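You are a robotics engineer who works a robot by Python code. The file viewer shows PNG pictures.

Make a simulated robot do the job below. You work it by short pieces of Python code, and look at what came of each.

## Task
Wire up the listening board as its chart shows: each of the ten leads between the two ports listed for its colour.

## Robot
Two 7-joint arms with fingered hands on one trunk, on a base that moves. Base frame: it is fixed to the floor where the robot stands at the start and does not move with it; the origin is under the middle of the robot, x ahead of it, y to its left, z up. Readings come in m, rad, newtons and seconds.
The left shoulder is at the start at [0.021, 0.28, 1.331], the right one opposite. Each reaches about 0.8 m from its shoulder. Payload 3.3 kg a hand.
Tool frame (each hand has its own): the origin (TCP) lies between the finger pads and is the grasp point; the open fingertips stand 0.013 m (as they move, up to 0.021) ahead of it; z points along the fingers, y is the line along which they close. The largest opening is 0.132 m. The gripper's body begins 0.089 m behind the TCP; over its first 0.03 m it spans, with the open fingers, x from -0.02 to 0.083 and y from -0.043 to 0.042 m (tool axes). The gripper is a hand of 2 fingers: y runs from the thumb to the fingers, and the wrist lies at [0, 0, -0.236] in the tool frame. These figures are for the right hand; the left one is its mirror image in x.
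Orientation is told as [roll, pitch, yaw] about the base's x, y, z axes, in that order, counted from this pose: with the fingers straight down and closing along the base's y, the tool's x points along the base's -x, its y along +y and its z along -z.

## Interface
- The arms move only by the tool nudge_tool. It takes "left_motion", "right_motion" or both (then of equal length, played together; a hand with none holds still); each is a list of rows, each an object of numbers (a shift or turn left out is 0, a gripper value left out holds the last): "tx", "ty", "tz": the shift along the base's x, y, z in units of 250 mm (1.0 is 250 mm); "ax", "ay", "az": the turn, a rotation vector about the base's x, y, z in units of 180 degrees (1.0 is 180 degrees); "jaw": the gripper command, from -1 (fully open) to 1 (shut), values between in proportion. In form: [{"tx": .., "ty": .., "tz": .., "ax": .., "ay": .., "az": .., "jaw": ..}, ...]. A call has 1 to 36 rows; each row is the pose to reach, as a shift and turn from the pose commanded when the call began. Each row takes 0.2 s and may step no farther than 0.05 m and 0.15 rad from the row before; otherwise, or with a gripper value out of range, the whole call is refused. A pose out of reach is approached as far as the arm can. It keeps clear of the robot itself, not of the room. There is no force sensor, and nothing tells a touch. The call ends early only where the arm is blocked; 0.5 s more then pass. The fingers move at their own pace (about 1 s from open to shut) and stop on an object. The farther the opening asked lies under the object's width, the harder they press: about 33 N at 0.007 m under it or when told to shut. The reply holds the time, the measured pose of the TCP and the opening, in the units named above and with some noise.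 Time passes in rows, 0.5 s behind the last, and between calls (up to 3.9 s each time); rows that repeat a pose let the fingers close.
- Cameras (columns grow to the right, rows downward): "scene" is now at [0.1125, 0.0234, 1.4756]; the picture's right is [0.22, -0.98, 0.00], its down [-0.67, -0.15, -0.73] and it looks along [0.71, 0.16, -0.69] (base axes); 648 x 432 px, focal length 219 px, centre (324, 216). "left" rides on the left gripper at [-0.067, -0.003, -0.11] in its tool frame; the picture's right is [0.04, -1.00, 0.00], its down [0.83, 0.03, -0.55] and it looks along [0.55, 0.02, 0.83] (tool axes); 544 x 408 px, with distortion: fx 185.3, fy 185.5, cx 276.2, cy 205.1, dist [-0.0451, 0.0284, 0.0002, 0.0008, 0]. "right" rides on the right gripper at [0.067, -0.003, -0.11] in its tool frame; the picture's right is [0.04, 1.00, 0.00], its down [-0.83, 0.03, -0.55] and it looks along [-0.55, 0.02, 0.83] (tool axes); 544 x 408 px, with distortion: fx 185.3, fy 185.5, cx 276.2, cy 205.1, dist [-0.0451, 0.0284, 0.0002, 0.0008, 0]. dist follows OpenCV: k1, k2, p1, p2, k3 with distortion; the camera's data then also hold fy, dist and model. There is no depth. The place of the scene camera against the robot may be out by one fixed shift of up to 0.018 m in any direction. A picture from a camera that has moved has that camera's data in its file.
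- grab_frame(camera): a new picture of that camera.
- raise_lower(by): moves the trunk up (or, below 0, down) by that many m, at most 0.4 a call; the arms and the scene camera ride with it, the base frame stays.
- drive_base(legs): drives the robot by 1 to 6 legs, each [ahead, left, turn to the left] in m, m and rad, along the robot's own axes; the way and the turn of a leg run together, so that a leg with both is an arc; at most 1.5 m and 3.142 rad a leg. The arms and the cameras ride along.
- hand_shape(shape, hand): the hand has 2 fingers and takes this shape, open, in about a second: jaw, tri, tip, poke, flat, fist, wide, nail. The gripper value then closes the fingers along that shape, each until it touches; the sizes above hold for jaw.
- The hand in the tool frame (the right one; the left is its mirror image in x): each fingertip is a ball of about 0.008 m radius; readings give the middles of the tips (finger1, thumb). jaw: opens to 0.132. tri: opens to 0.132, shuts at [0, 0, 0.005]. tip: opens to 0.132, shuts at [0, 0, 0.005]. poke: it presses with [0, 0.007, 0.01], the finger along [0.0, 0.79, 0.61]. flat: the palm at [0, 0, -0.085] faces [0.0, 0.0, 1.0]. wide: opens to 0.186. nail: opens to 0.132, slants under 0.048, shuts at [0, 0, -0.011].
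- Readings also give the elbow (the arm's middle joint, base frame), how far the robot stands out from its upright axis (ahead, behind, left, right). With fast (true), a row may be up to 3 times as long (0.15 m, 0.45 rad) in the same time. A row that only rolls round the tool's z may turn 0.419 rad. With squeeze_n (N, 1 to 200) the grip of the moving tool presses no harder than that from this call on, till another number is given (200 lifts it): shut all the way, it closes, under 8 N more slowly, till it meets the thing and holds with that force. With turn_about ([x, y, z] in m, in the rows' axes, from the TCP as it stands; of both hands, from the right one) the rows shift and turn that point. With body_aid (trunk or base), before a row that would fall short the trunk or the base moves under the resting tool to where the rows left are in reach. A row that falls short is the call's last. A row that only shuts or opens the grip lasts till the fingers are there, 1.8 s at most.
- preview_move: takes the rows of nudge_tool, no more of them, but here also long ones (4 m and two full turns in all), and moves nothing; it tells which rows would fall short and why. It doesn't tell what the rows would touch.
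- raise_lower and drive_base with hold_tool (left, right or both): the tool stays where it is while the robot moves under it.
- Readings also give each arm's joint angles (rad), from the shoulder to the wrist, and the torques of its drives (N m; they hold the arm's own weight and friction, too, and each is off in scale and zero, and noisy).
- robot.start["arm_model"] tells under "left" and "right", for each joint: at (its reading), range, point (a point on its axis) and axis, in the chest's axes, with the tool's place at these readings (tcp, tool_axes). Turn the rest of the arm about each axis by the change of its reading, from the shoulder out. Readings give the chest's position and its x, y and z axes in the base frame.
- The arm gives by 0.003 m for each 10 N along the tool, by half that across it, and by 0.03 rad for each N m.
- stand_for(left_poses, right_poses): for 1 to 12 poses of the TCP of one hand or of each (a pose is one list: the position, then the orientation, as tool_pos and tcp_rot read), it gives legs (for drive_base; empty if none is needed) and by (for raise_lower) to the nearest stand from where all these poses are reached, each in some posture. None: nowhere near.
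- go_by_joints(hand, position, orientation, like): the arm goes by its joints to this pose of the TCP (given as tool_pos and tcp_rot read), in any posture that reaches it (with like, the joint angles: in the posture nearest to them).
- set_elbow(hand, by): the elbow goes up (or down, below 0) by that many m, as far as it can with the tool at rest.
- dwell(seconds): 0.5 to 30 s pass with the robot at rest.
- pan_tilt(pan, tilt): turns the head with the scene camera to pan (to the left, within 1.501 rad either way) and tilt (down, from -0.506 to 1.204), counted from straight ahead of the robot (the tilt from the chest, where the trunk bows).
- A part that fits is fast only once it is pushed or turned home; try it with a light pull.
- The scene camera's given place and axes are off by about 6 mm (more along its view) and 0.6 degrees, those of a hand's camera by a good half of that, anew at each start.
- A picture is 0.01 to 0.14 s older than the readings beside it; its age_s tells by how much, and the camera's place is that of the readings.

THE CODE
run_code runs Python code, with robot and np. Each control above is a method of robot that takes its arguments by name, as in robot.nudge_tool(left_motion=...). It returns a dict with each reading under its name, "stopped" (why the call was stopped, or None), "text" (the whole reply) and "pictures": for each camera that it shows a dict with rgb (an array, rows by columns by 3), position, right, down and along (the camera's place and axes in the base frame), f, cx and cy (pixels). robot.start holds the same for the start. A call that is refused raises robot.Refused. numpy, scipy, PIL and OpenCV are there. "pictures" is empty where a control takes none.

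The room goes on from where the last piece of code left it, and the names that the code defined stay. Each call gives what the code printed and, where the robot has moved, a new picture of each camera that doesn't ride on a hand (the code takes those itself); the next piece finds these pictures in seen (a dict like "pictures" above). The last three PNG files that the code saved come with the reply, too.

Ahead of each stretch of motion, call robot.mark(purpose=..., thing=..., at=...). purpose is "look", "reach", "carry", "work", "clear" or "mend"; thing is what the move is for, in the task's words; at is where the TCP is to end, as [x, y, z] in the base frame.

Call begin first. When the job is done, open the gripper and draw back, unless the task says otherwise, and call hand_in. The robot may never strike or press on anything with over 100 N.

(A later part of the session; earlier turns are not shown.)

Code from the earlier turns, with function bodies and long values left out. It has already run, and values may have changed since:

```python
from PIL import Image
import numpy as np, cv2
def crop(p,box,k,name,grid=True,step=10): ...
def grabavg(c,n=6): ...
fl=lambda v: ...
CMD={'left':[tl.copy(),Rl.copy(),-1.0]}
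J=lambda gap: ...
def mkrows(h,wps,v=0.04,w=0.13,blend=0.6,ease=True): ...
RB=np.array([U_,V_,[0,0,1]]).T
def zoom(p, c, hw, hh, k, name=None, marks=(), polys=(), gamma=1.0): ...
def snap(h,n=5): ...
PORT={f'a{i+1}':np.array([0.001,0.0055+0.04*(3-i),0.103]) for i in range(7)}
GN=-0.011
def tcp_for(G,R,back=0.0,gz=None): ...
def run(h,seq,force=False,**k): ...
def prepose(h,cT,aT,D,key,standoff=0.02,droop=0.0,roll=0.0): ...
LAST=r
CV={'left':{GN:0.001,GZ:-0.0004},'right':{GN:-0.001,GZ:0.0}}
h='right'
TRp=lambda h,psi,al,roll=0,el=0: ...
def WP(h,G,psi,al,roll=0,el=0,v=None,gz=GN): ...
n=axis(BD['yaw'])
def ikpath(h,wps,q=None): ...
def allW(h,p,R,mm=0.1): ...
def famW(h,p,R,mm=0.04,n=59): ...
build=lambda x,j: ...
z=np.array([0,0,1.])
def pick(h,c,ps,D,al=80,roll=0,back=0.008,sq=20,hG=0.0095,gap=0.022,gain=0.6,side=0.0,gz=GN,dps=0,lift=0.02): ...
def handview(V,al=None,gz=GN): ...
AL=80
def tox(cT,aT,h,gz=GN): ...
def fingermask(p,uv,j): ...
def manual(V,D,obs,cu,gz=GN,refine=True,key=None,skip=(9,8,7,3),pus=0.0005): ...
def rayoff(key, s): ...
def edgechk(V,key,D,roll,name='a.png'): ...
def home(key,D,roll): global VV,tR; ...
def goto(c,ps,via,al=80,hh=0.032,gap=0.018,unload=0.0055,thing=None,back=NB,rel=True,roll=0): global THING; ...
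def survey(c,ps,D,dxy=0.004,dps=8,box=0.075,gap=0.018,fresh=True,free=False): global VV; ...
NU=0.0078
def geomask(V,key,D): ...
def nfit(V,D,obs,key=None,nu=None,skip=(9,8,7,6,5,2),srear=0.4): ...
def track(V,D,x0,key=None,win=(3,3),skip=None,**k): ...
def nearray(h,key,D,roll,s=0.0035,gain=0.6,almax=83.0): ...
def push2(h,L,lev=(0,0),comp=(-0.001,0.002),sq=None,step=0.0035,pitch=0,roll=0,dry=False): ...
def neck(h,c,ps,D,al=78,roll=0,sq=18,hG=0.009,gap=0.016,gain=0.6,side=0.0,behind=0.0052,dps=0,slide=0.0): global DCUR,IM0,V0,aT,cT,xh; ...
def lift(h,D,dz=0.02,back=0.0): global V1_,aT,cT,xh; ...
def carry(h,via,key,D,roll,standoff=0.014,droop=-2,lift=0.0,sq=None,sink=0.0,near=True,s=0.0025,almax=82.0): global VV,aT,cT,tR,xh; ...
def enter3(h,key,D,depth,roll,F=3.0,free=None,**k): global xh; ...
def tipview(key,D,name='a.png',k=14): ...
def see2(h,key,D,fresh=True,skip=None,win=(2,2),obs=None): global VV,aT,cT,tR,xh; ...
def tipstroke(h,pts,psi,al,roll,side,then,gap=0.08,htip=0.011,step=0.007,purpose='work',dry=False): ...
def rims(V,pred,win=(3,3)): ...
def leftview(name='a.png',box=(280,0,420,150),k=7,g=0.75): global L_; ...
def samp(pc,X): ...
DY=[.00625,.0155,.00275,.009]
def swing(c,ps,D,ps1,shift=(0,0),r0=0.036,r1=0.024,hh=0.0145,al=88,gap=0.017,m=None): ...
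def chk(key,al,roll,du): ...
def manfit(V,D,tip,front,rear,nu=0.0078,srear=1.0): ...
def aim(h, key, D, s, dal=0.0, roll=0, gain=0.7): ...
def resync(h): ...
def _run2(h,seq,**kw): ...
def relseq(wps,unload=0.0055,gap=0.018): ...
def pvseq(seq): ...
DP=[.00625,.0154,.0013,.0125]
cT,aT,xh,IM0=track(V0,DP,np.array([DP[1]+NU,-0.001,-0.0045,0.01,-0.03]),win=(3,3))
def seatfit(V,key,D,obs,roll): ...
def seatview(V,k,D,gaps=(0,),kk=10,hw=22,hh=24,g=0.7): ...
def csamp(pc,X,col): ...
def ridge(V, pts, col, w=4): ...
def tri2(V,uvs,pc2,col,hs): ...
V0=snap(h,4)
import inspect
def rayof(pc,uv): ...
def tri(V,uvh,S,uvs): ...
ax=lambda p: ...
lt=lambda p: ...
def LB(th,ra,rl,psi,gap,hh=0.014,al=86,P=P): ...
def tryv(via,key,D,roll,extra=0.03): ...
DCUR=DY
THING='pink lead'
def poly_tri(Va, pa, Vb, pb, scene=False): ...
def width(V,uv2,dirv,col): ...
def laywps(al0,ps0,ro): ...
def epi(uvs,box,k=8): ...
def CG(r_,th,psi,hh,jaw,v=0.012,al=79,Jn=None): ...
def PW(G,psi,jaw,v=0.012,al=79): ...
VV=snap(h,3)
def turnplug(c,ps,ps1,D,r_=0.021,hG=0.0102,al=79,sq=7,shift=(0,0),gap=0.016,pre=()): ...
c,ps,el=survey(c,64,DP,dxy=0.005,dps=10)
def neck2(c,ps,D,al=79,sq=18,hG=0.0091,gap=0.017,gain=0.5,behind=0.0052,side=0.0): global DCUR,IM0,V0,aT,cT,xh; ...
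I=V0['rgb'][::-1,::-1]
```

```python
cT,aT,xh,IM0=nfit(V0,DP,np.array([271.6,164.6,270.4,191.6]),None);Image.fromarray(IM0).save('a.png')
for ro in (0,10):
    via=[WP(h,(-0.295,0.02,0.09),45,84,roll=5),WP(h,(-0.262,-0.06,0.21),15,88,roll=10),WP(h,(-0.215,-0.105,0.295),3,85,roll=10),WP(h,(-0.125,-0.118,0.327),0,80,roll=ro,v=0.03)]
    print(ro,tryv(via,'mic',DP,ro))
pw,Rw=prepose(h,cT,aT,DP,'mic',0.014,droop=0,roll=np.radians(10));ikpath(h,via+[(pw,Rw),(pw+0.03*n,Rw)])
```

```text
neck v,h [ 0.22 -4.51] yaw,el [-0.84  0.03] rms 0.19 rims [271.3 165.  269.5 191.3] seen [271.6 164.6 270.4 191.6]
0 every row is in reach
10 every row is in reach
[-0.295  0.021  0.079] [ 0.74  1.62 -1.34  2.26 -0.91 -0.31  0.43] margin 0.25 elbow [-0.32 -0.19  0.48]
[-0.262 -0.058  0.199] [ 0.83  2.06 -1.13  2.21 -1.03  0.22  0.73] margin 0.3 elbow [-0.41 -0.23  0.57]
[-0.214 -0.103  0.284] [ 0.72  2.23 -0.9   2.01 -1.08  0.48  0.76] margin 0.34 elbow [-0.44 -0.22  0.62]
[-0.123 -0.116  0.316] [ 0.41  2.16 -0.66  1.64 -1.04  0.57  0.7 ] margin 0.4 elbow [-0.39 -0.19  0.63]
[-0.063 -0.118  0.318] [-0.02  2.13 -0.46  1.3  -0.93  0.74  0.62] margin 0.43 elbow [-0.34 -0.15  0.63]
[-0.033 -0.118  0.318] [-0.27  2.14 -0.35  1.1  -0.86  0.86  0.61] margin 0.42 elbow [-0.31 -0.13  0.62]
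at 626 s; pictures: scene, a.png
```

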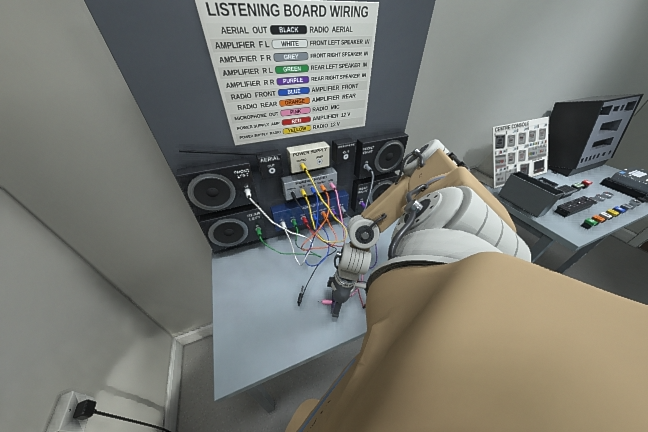

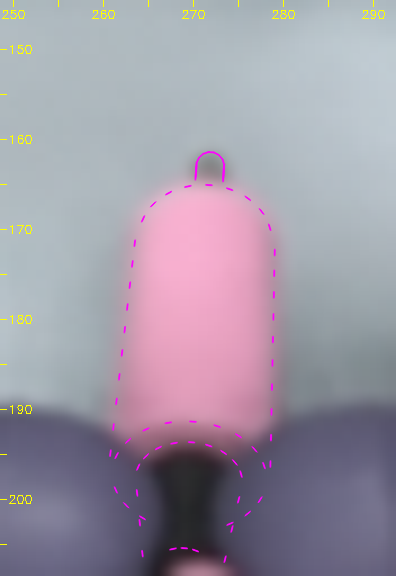

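```python
via[-1]=WP(h,(-0.125,-0.118,0.327),0,80,roll=5,v=0.03)
carry(h,via,'mic',DP,5,lift=0.014,near=False,droop=0);print(LAST['right_finger_gap'])
I=VV['rgb'][::-1,::-1];print(np.c_[np.arange(186,200),I[186:200,269:272].mean(1).round(0)])
```

```text
t=630.8 rows=20 T=[-0.0623 -0.119   0.3243] err(mm)=[ 0.3  0.5 -0.2] rot=[ 0.001  0.001 -0.001] gap=0.0 q=[-0.044, 2.11, -0.302, 1.285, -1.138, 0.62, 0.536]
  psR fr=0.65 d=[ 1.54 -0.66];  aer fr=1.00 d=[ 2.88 -1.01];  mic fr=0.88 d=[-1.22 -0.78];
neck v,h [-0.72 -5.82] yaw,el [-1.73  2.52] rms 0.23 rims [273.1 165.3 270.8 193. ] seen [271.4 165.4 269.5 193. ]
tip-port mm (u,v,h) [-11.73  -1.04   5.83] yaw,el [-1.23  2.34] tilt 78.9
actual-cmd [ 2.27  1.5  -1.51]
0.0
[[186. 157.  95. 120.]
 [187. 153.  93. 117.]
 [188. 147.  89. 112.]
 [189. 139.  84. 105.]
 [190. 133.  81. 101.]
 [191. 124.  77.  96.]
 [192. 100.  62.  77.]
 [193.  64.  37.  48.]
 [194.  38.  19.  28.]
 [195.  24.  13.  20.]
 [196.  15.   9.  15.]
 [197.  15.  12.  18.]
 [198.  17.  15.  22.]
 [199.  20.  18.  26.]]
at 631 s; pictures: scene, c.png, b.png
```

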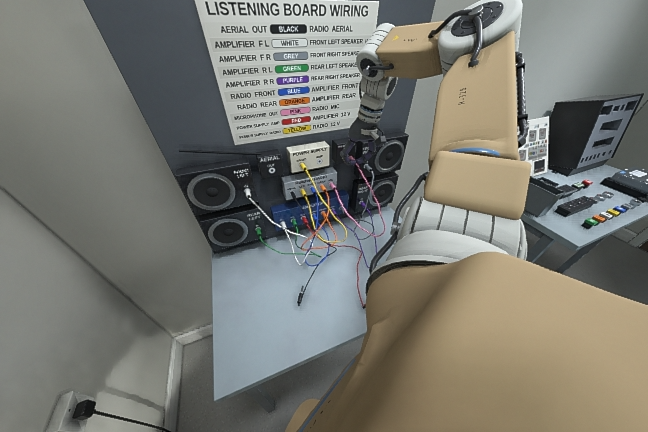

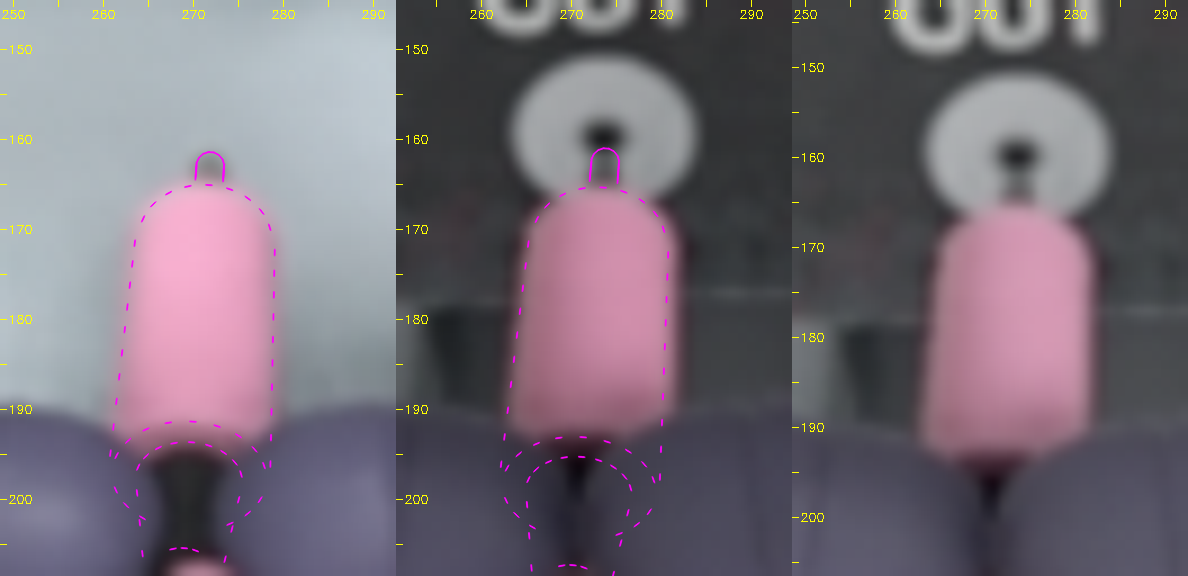

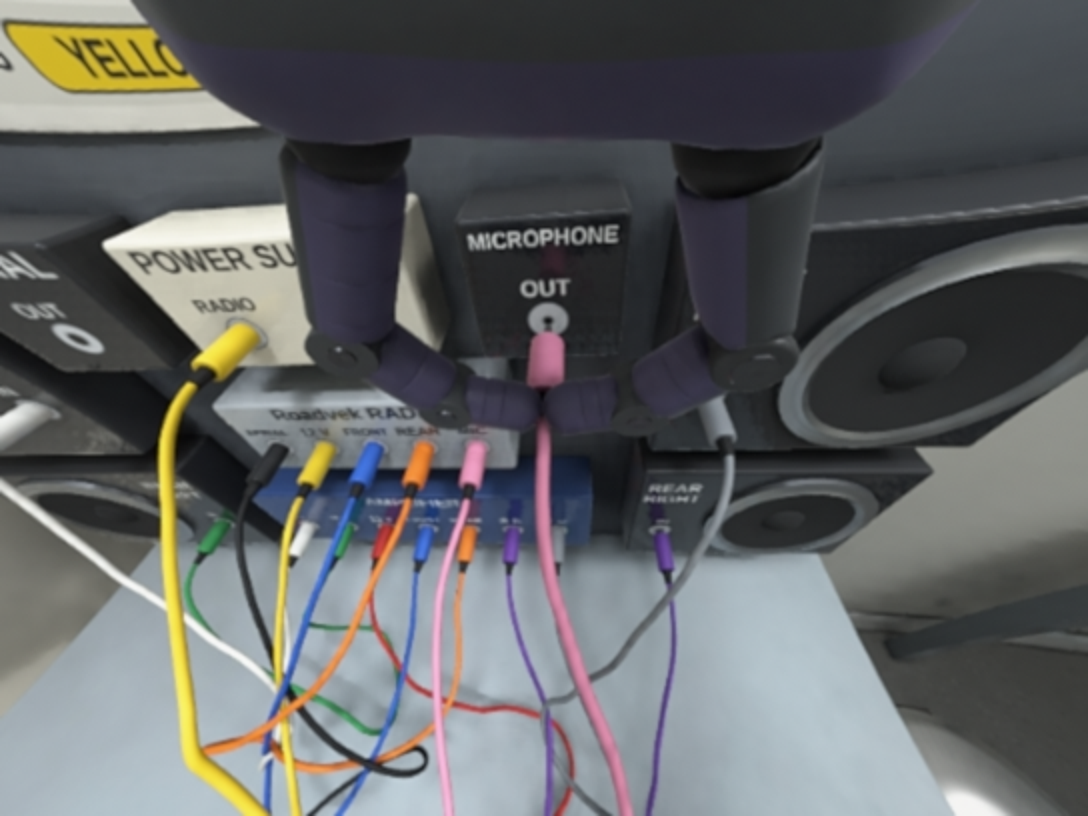

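```python
PORT['mic']=np.array([0.0012,-0.1206,0.3235])
see2(h,'mic',DP,fresh=False,obs=[273.3,165.2,271.0,192.3])
```

```text
  psR fr=0.65 d=[ 1.54 -0.66];  aer fr=1.00 d=[ 2.88 -1.01];  mic fr=0.88 d=[ 1.05 -0.82];
neck v,h [-1.14 -5.2 ] yaw,el [-1.13  1.25] rms 0.26 rims [273.2 165.2 271.5 192.3] seen [273.3 165.2 271.  192.3]
tip-port mm (u,v,h) [-13.46  -1.03   6.63] yaw,el [-0.52  1.15] tilt 78.8
actual-cmd [ 1.08 -0.78 -0.74] tip ball px [273.7 162.8] hole px [273.7 159.7]
at 631 s; pictures: a.png
```

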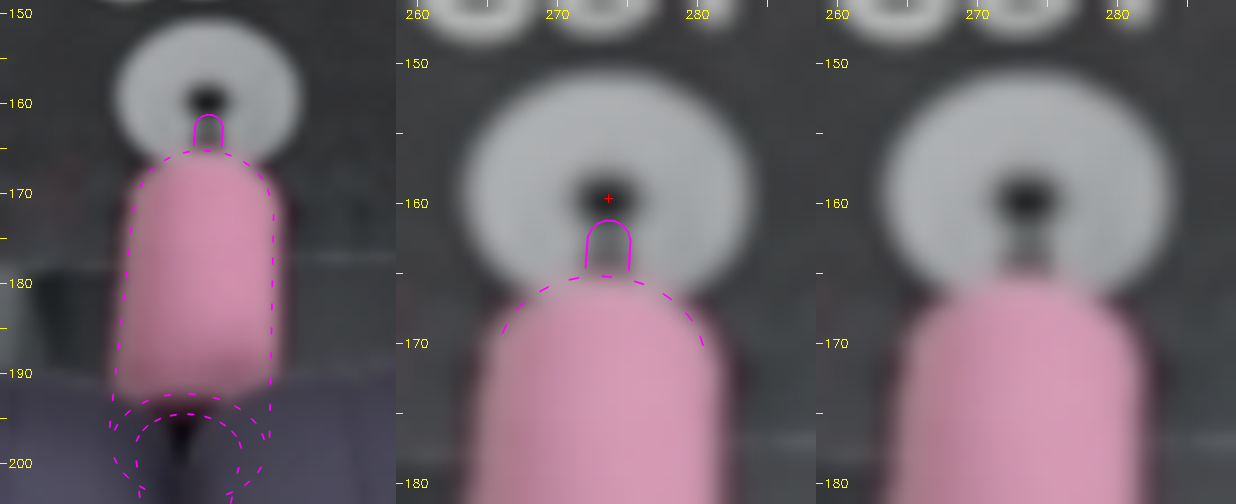

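```python
nearray(h,'mic',DP,5,s=0.003,almax=82,gain=0.8);print(LAST['right_finger_gap'])
```

```text
t=632.3 rows=2 T=[-0.0516 -0.1193  0.3221] err(mm)=[0.4 0.2 0.4] rot=[ 0.002 -0.    -0.   ] gap=0.0 q=[-0.183, 2.131, -0.258, 1.187, -1.101, 0.7, 0.511]
wrist u -0.088
  psR fr=0.68 d=[-0.11  0.57];  aer fr=1.00 d=[0.77 0.27];  mic fr=0.78 d=[0.31 0.39];
neck v,h [-0.99 -5.63] yaw,el [-1.35  2.65] rms 0.24 rims [273.2 165.  271.2 192.9] seen [273.2 164.9 271.5 193. ]
tip-port mm (u,v,h) [-2.83 -0.26  3.94] yaw,el [-0.3   1.38] tilt 79.8
actual-cmd [ 1.05 -0.47 -0.32] tip ball px [273.7 162.3] hole px [273.9 163.2]
0.0
at 632 s; pictures: scene, a.png
```

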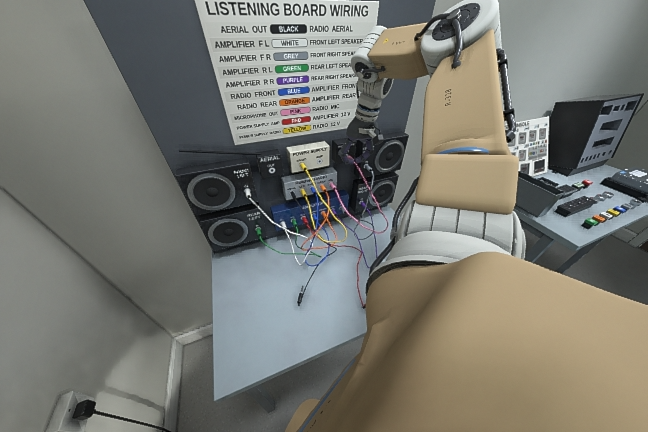

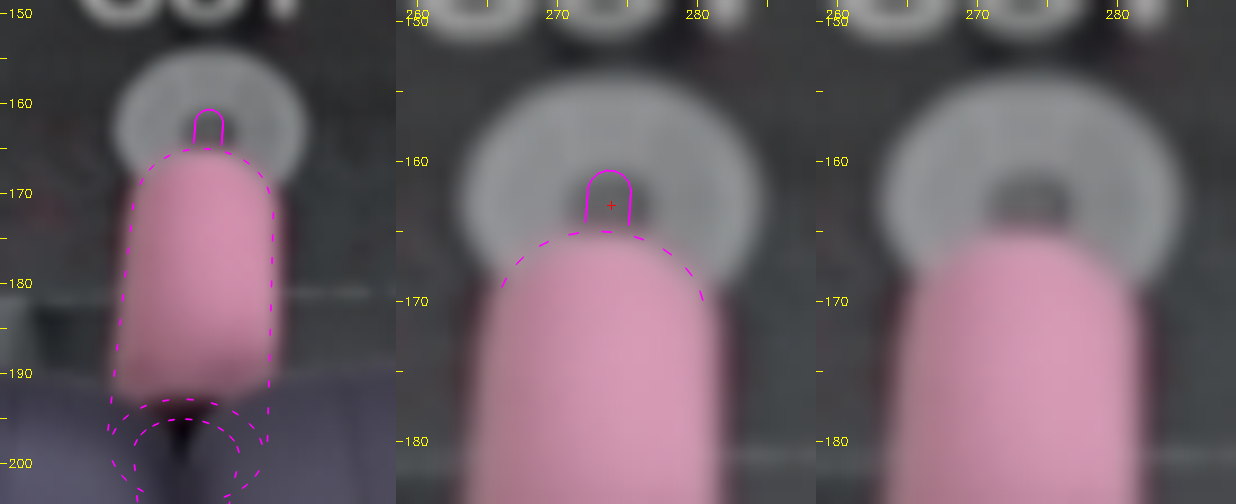

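```python
see2(h,'mic',DP,fresh=False,obs=[273.2,165.1,271.2,192.5])
r=enter3(h,'mic',DP,0.006,5);see2(h,'mic',DP,win=(3,3));print(LAST['right_finger_gap'])
```

```text
psR fr=0.68 d=[-0.11  0.57];  aer fr=1.00 d=[0.77 0.27];  mic fr=0.78 d=[0.31 0.39];
neck v,h [-1.01 -5.29] yaw,el [-1.35  1.81] rms 0.25 rims [273.2 165.1 271.3 192.4] seen [273.2 165.1 271.2 192.5]
tip-port mm (u,v,h) [-2.82 -0.25  3.64] yaw,el [-0.24  0.54] tilt 79.8
actual-cmd [ 1.05 -0.47 -0.32] tip ball px [273.8 162.5] hole px [273.9 163.2]
t=633.8 rows=5 T=[-0.045  -0.1189  0.3193] err(mm)=[-1.8  0.5  0.1] rot=[ 0.003  0.003 -0.002] gap=0.0 q=[-0.253, 2.136, -0.239, 1.134, -1.075, 0.737, 0.508]
[8.57, 18.71, 3.97, -2.65, 0.74, -0.34, -0.08]
  psR fr=0.68 d=[ 1.13 -0.95];  aer fr=0.93 d=[ 2.55 -1.08];  mic fr=0.72 d=[ 0.14 -1.36];
neck v,h [-0.56 -5.27] yaw,el [-2.18 -1.99] rms 0.21 rims [273.1 166.9 270.6 192. ] seen [273.  166.2 271.3 193.1]
tip-port mm (u,v,h) [ 4.02 -0.34 -1.22] yaw,el [-0.84 -3.42] tilt 79.9
actual-cmd [-0.85 -0.6   0.35] tip ball px [273.8 165.3] hole px [273.2 166.1]
0.0
at 634 s; pictures: scene, a.png
```

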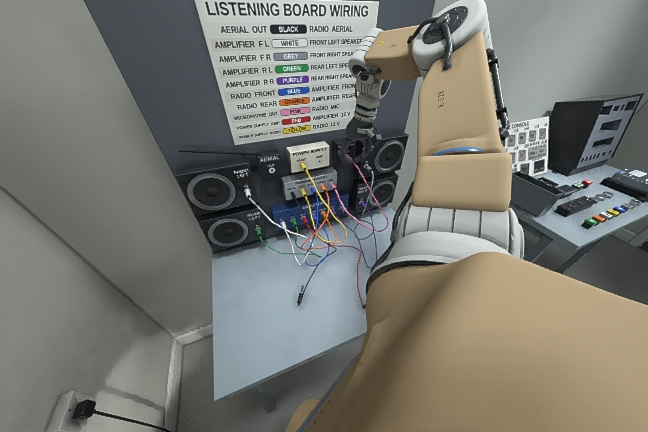

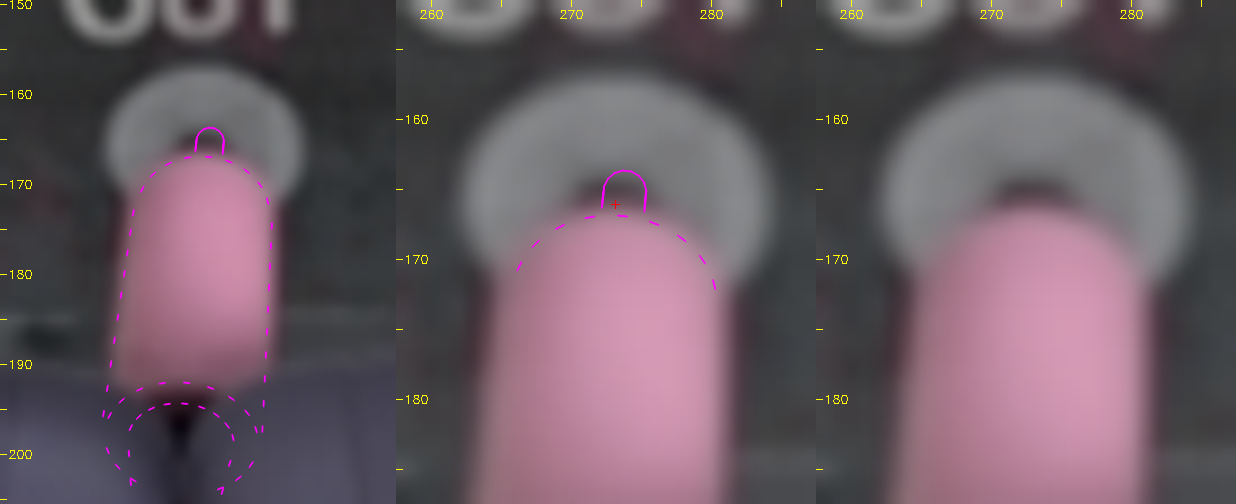

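```python
im=seatfit(VV,'mic',DP,np.array([273.0,166.3,270.8,192.4]),5)
DCUR=DP
r=push2(h,0.0132,lev=(-0.0003,-0.0008),comp=(-0.0005,0.0016),sq=24,pitch=0,roll=5);print(r['right_finger_gap']);home('mic',DP,5)
```

```text
gap mm 8.6 nose up deg -1.8 nose left -0.3 res [-0.3 -0.   0.   0. ]
shoulder in tool frame [-6.6 -0.7 -4.5]
t=635.1 rows=4 T=[-0.0346 -0.1209  0.3185] err(mm)=[-4.6 -0.8 -1.5] rot=[ 0.004  0.007 -0.002] gap=0.0 q=[-0.368, 2.155, -0.215, 1.042, -1.031, 0.81, 0.504]
[11.36, 22.21, 4.59, -5.0, 1.95, -1.82, -0.11]
0.0
  psR fr=0.68 d=[ 0.49 -0.12];  mic fr=0.62 d=[-0.21 -0.41];
actual-cmd [-4.14 -0.92 -0.96]
home pred [271.38 167.2  269.41 194.85] seen [166.5 193.1] gap mm by front, rear rim [-0.9 -1.6]
at 635 s; pictures: scene, a.png
```

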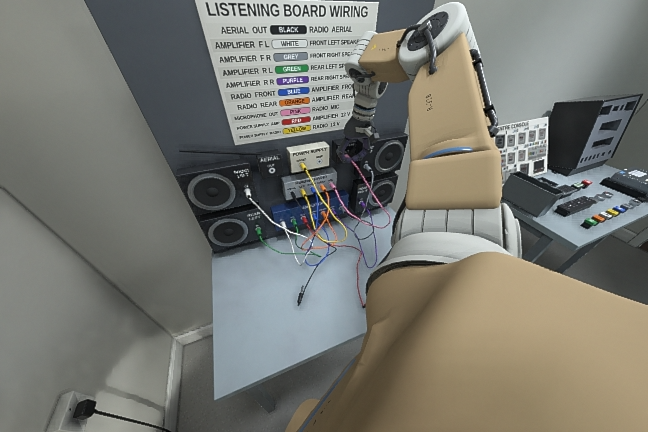

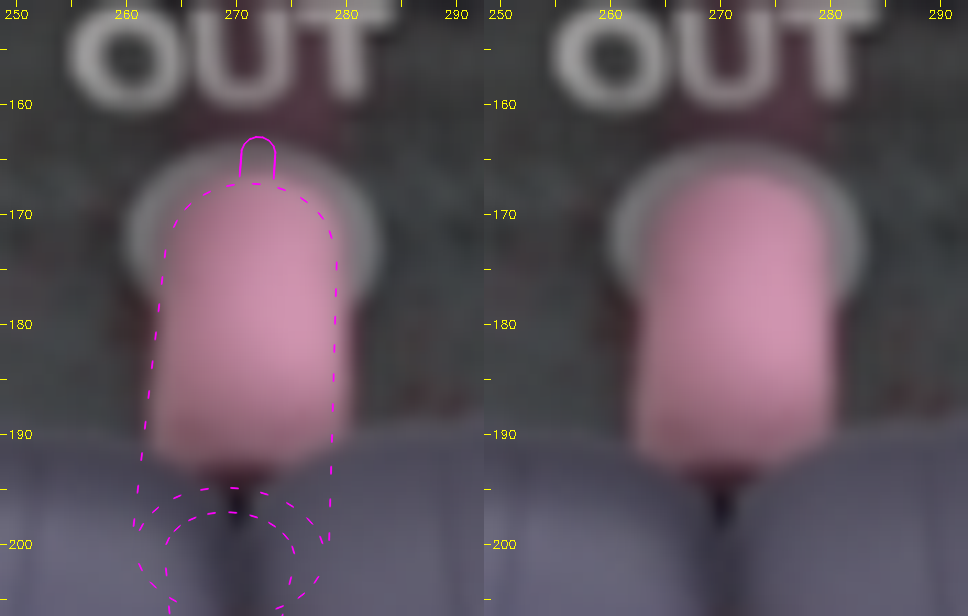

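```python
V=snap(h,8);zoom(V,(180,335),90,72,7,name='a.png',gamma=0.7)
S=grabavg('scene',12);crop(S,(270,180,370,310),9,'b.png',grid=True,step=5);leftview('c.png',box=(300,0,440,130),k=8)
```

```text
at 635 s; pictures: a.png, b.png, c.png
```

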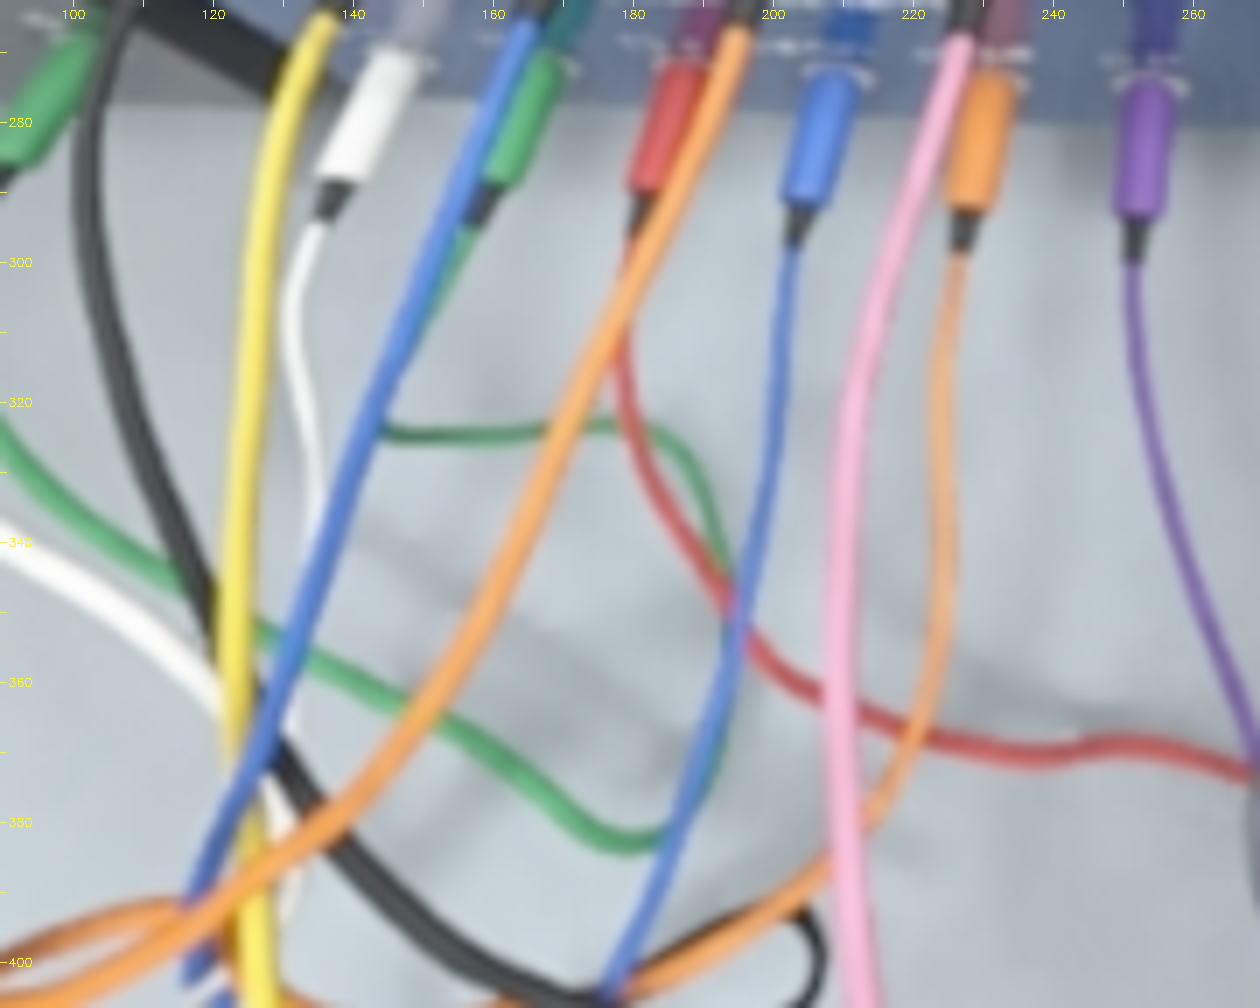

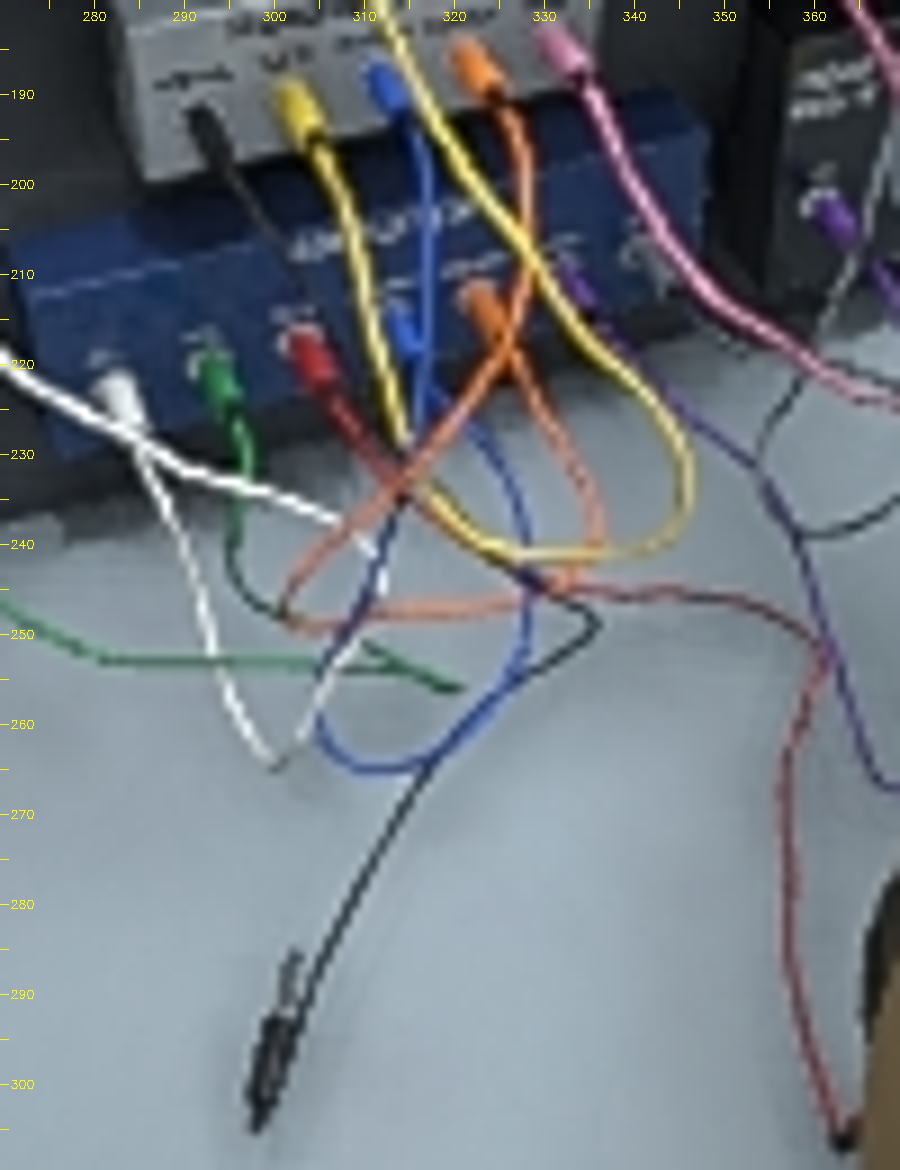

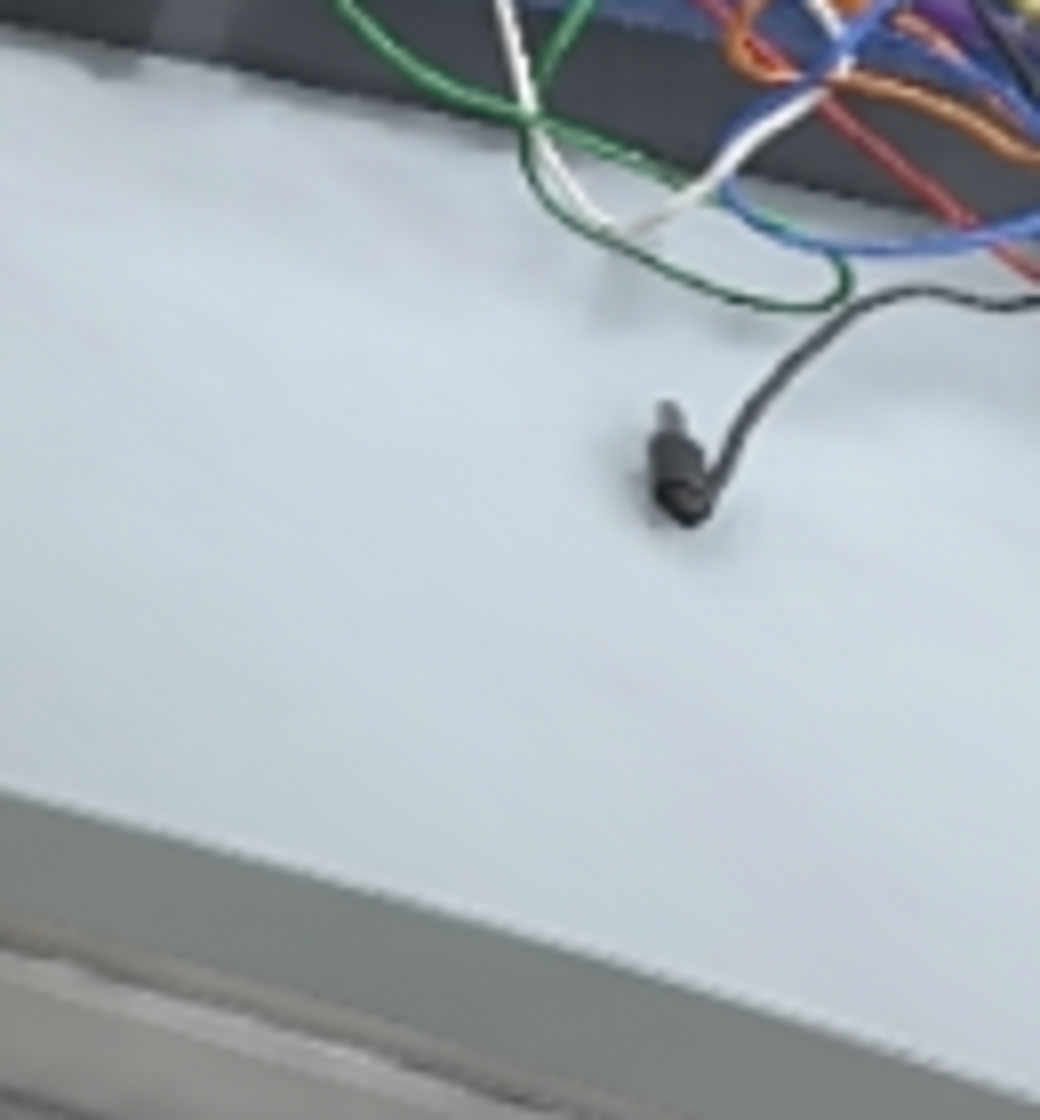

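```python
c=np.array([-0.3535,-0.0535,0.00625]);ps=-83
via=[WP(h,(-0.16,-0.11,0.352),-3,76,roll=6),WP(h,(-0.275,-0.085,0.27),-22,88,roll=12),WP(h,(-0.33,-0.06,0.13),-58,92,roll=8)]
G=c-0.005*ax(ps);wps=via+[WP(h,G+[0,0,0.026],ps,80,v=0.025),WP(h,G+[0,0,0.004],ps,80),WP(h,(-0.345,-0.17,0.01),-90,79)]
ikpath(h,wps);pvseq(relseq(wps,0.0045))
```

```text
[-0.157 -0.109  0.341] [ 0.56  2.28 -0.67  1.92 -1.07  0.45  0.89] margin 0.28 elbow [-0.43 -0.2   0.65]
[-0.274 -0.083  0.259] [ 0.96  2.31 -1.08  2.34 -1.06  0.31  1.33] margin 0.18 elbow [-0.48 -0.24  0.6 ]
[-0.329 -0.059  0.119] [ 0.87  2.02 -1.63  2.45 -0.7  -0.34  1.97] margin 0.06 elbow [-0.41 -0.24  0.55]
[-0.354 -0.05   0.021] [ 0.78  1.42 -1.67  2.25 -1.06 -0.67  2.88] margin 0.13 elbow [-0.31 -0.16  0.43]
[-0.354 -0.05  -0.001] [ 0.66  1.38 -1.6   2.17 -0.98 -0.69  2.8 ] margin 0.2 elbow [-0.31 -0.16  0.42]
[-0.345 -0.172 -0.001] [ 0.57  1.67 -1.82  2.   -0.48 -0.46  2.42] margin 0.51 elbow [-0.34 -0.2   0.48]
25 every row is in reach
at 635 s; pictures: scene
```

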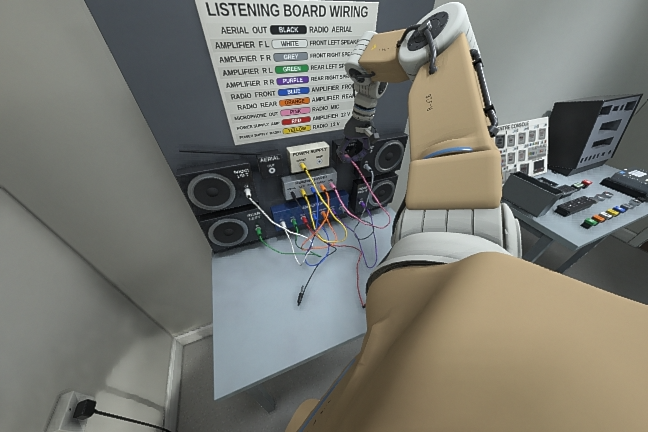

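```python
r=goto(c,ps,via,al=80,hh=0.032,gap=0.019,unload=0.0045,thing='red lead',back=0.002)
c,ps,el=survey(c,ps,DY,dxy=0.005,dps=8)
```

```text
[-0.157 -0.109  0.341] [ 0.56  2.28 -0.67  1.92 -1.07  0.45  0.89] margin 0.28 elbow [-0.43 -0.2   0.65]
[-0.274 -0.083  0.259] [ 0.96  2.31 -1.08  2.34 -1.06  0.31  1.33] margin 0.18 elbow [-0.48 -0.24  0.6 ]
[-0.329 -0.059  0.119] [ 0.87  2.02 -1.63  2.45 -0.7  -0.34  1.97] margin 0.06 elbow [-0.41 -0.24  0.55]
[-0.353 -0.053  0.021] [ 0.8   1.43 -1.7   2.24 -1.04 -0.66  2.86] margin 0.15 elbow [-0.31 -0.17  0.44]
every row is in reach
t=641.2 rows=22 T=[-0.3549 -0.0502  0.0201] err(mm)=[-2.3  3.1 -1.1] rot=[-0.004 -0.001  0.004] gap=0.0161 q=[0.873, 1.417, -1.784, 2.258, -1.04, -0.681, 2.882]
plug [-0.354  -0.0522  0.0069] psi,el [-81.   -0.7] [] rms 0.15 score 47.3
at 641 s; pictures: scene, a.png, b.png
```

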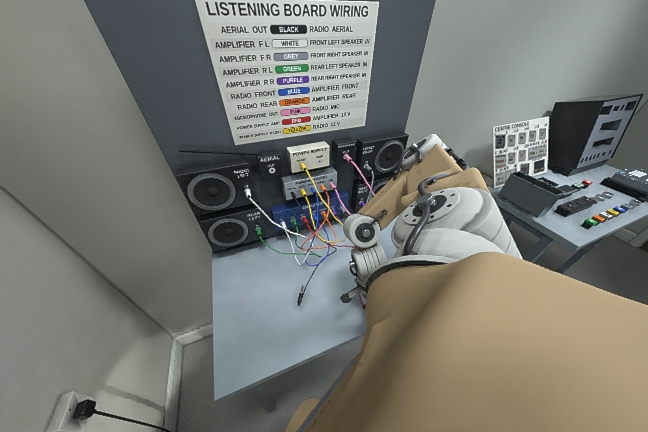

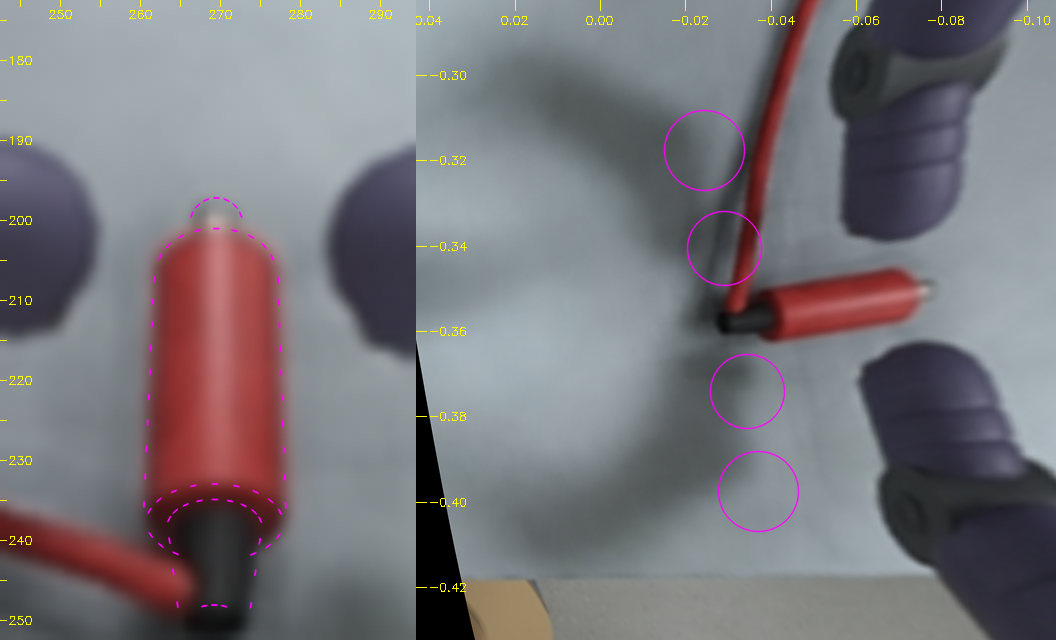

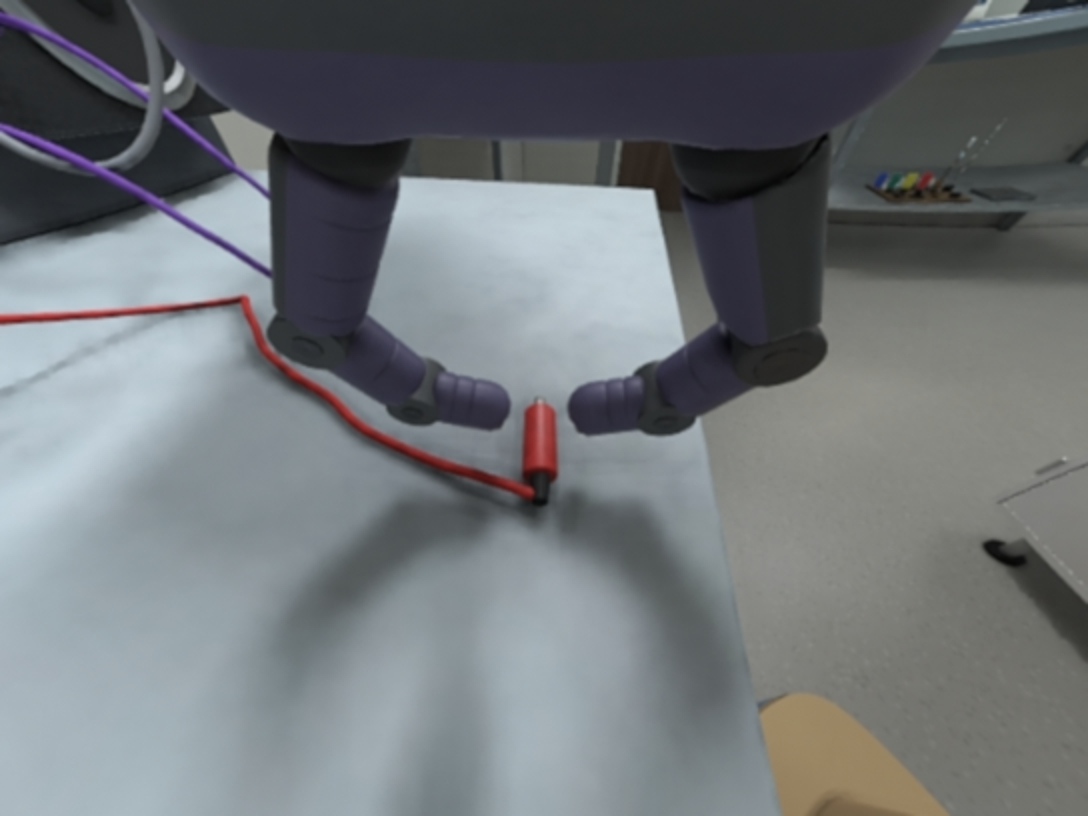

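```python
print((RB.T@(VV['tool'][0]-CMD[h][0])*1e3).round(2))
c=turnplug(c,ps,-105,DY,r_=0.034,shift=(0.008,-0.085),gap=0.017)
c,ps,el=survey(c,-105,DY,dxy=0.005,dps=10)
```

```text
[-1.56  2.55 -0.43]
15 every row is in reach
t=645.9 rows=15 T=[-0.3579 -0.1462 -0.0024] err(mm)=[ 0.7 -0.  -2.3] rot=[-0.004 -0.001  0.006] gap=0.016 q=[0.691, 1.623, -1.869, 2.061, -0.609, -0.494, 2.773]
plug [-0.3579 -0.1359  0.0072] psi,el [-100.2   -1.7] [] rms 0.2 score 46.7
at 646 s; pictures: scene, a.png, b.png
```

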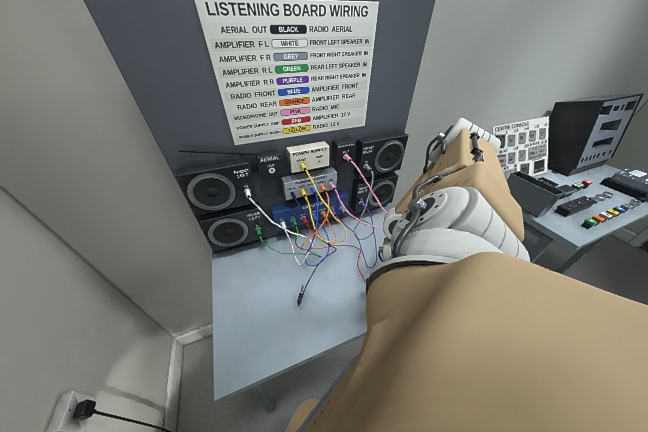

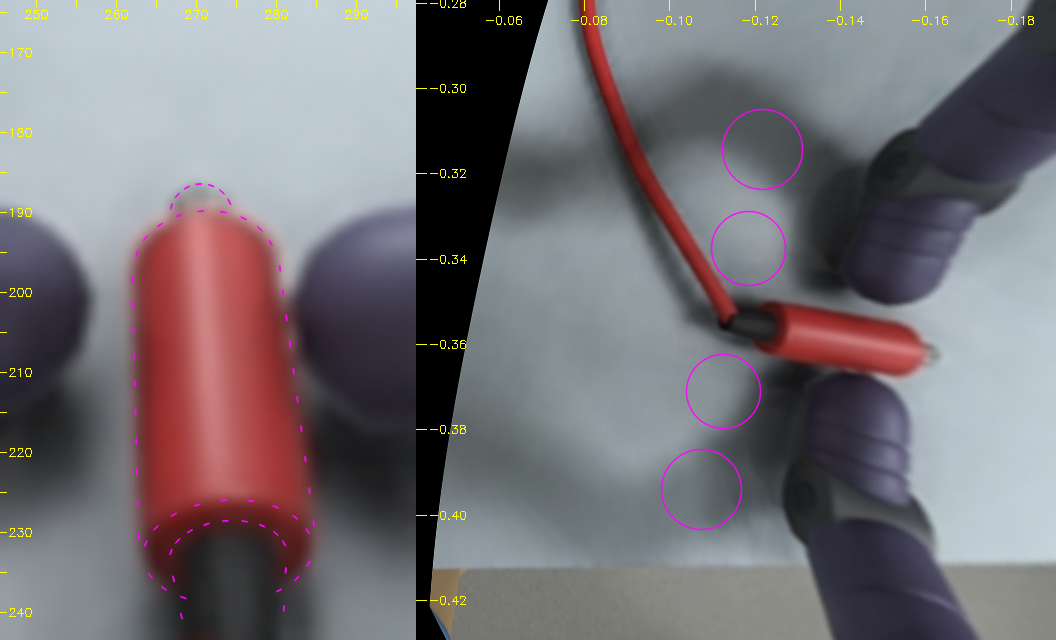

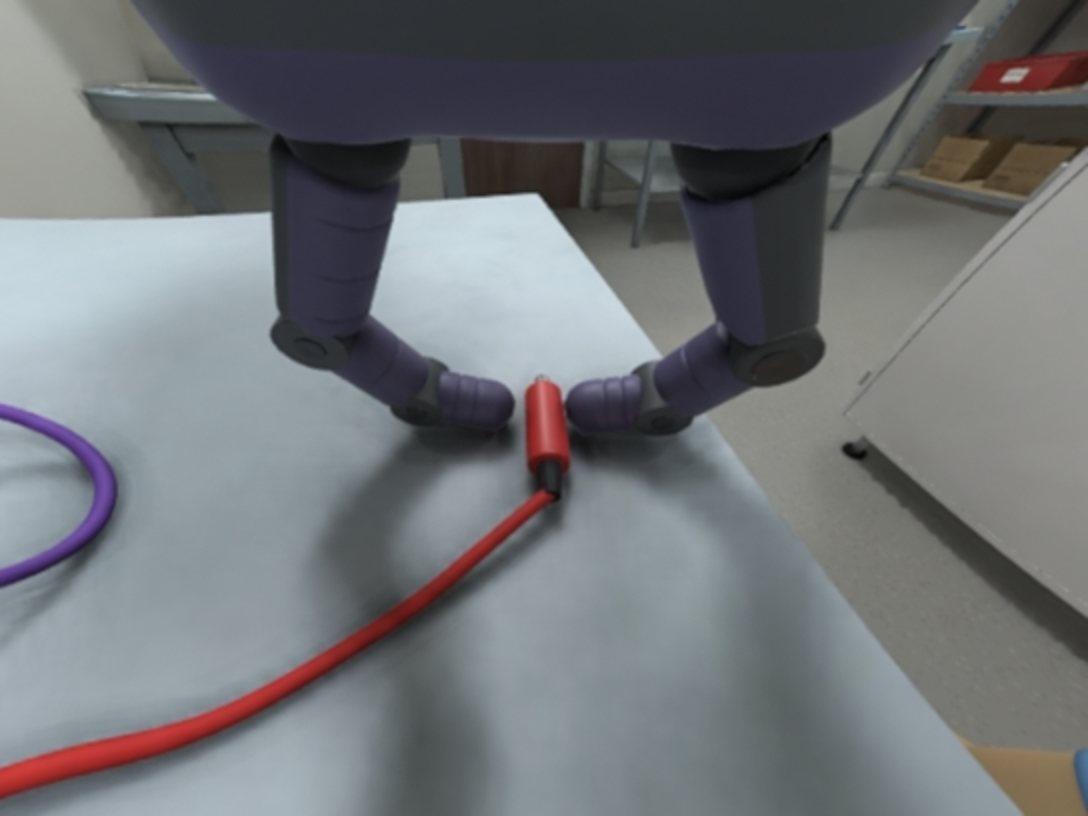

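```python
src=inspect.getsource(neck2).replace("seq=mkrows(h,[(pg+0.0012*z,R,j,0.007)],ease=False)","seq=mkrows(h,[(CMD[h][0]*0.7+pg*0.3+0.002*z,R,j,0.009),(pg+0.0028*z,R,j,0.009)],ease=False)");exec(src)
r=neck2(c,ps,DY,gap=0.019,side=-0.0005,behind=0.0052)
```

```text
t=648.8 rows=7 T=[-0.3544 -0.1171 -0.002 ] err(mm)=[-0.2  0.4 -0.3] rot=[-0.003  0.003 -0.004] gap=0.0 q=[0.723, 1.559, -1.817, 2.1, -0.73, -0.552, 2.82]
[2.42, 11.03, 1.79, 2.0, -0.15, 0.12, -0.11]
neck v,h [-1.99 -3.93] yaw,el [ 3.62 -2.38] rms 0.07 rims [271.1 165.5 272.7 190.6] seen [272.3 165.9 271.3 190.5]
at 649 s; pictures: scene, a.png
```

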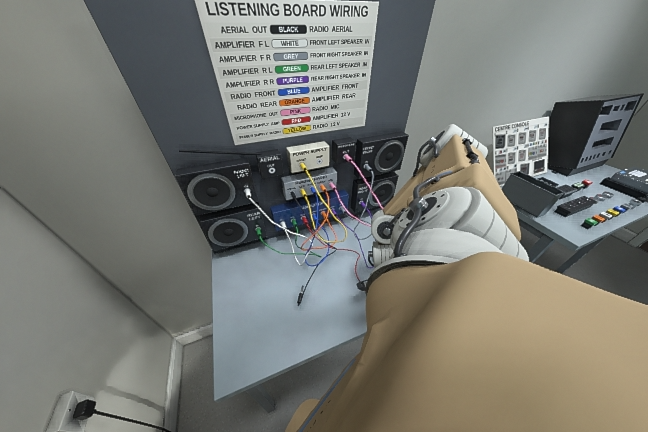

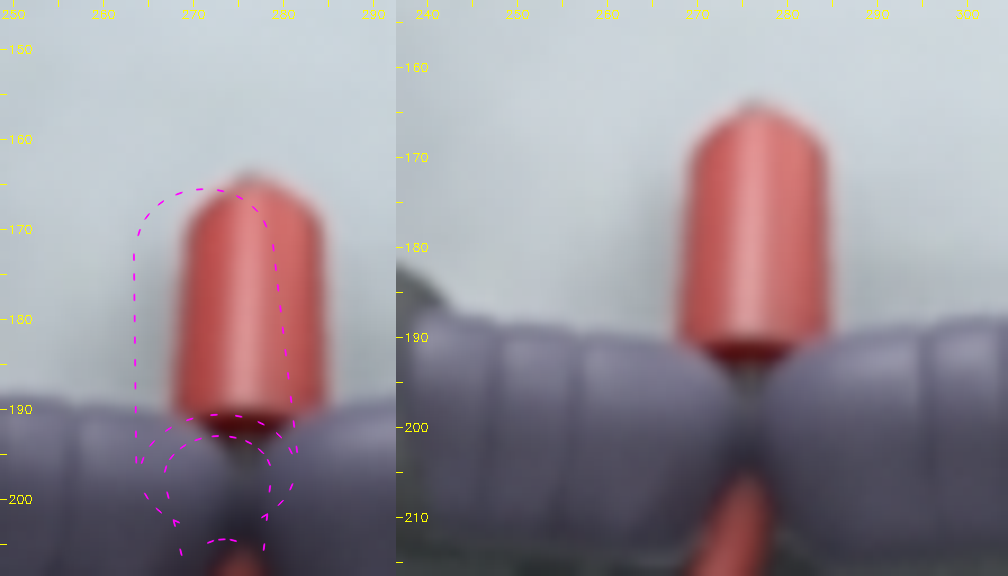

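```python
cT,aT,xh,IM0=nfit(V0,DY,np.array([276.6,164.5,276,190.4]),None);xh[1]+=0.002
lift(h,DY,dz=0.018,back=0.004);print(LAST['right_finger_gap'])
```

```text
neck v,h [-4.19 -3.61] yaw,el [-0.88 -1.1 ] rms 0.11 rims [276.8 164.7 275.9 190.5] seen [276.6 164.5 276.  190.4]
t=649.8 rows=3 T=[-0.3535 -0.1125  0.0153] err(mm)=[-0.1  1.  -1. ] rot=[-0.004  0.002 -0.004] gap=0.0 q=[0.749, 1.597, -1.782, 2.159, -0.806, -0.548, 2.857]
neck v,h [-4.17 -3.46] yaw,el [-0.61 -2.15] rms 0.24 rims [276.6 165.  275.9 190.2] seen [274.3 164.7 273.  190.7]
0.0
at 650 s; pictures: scene, a.png
```

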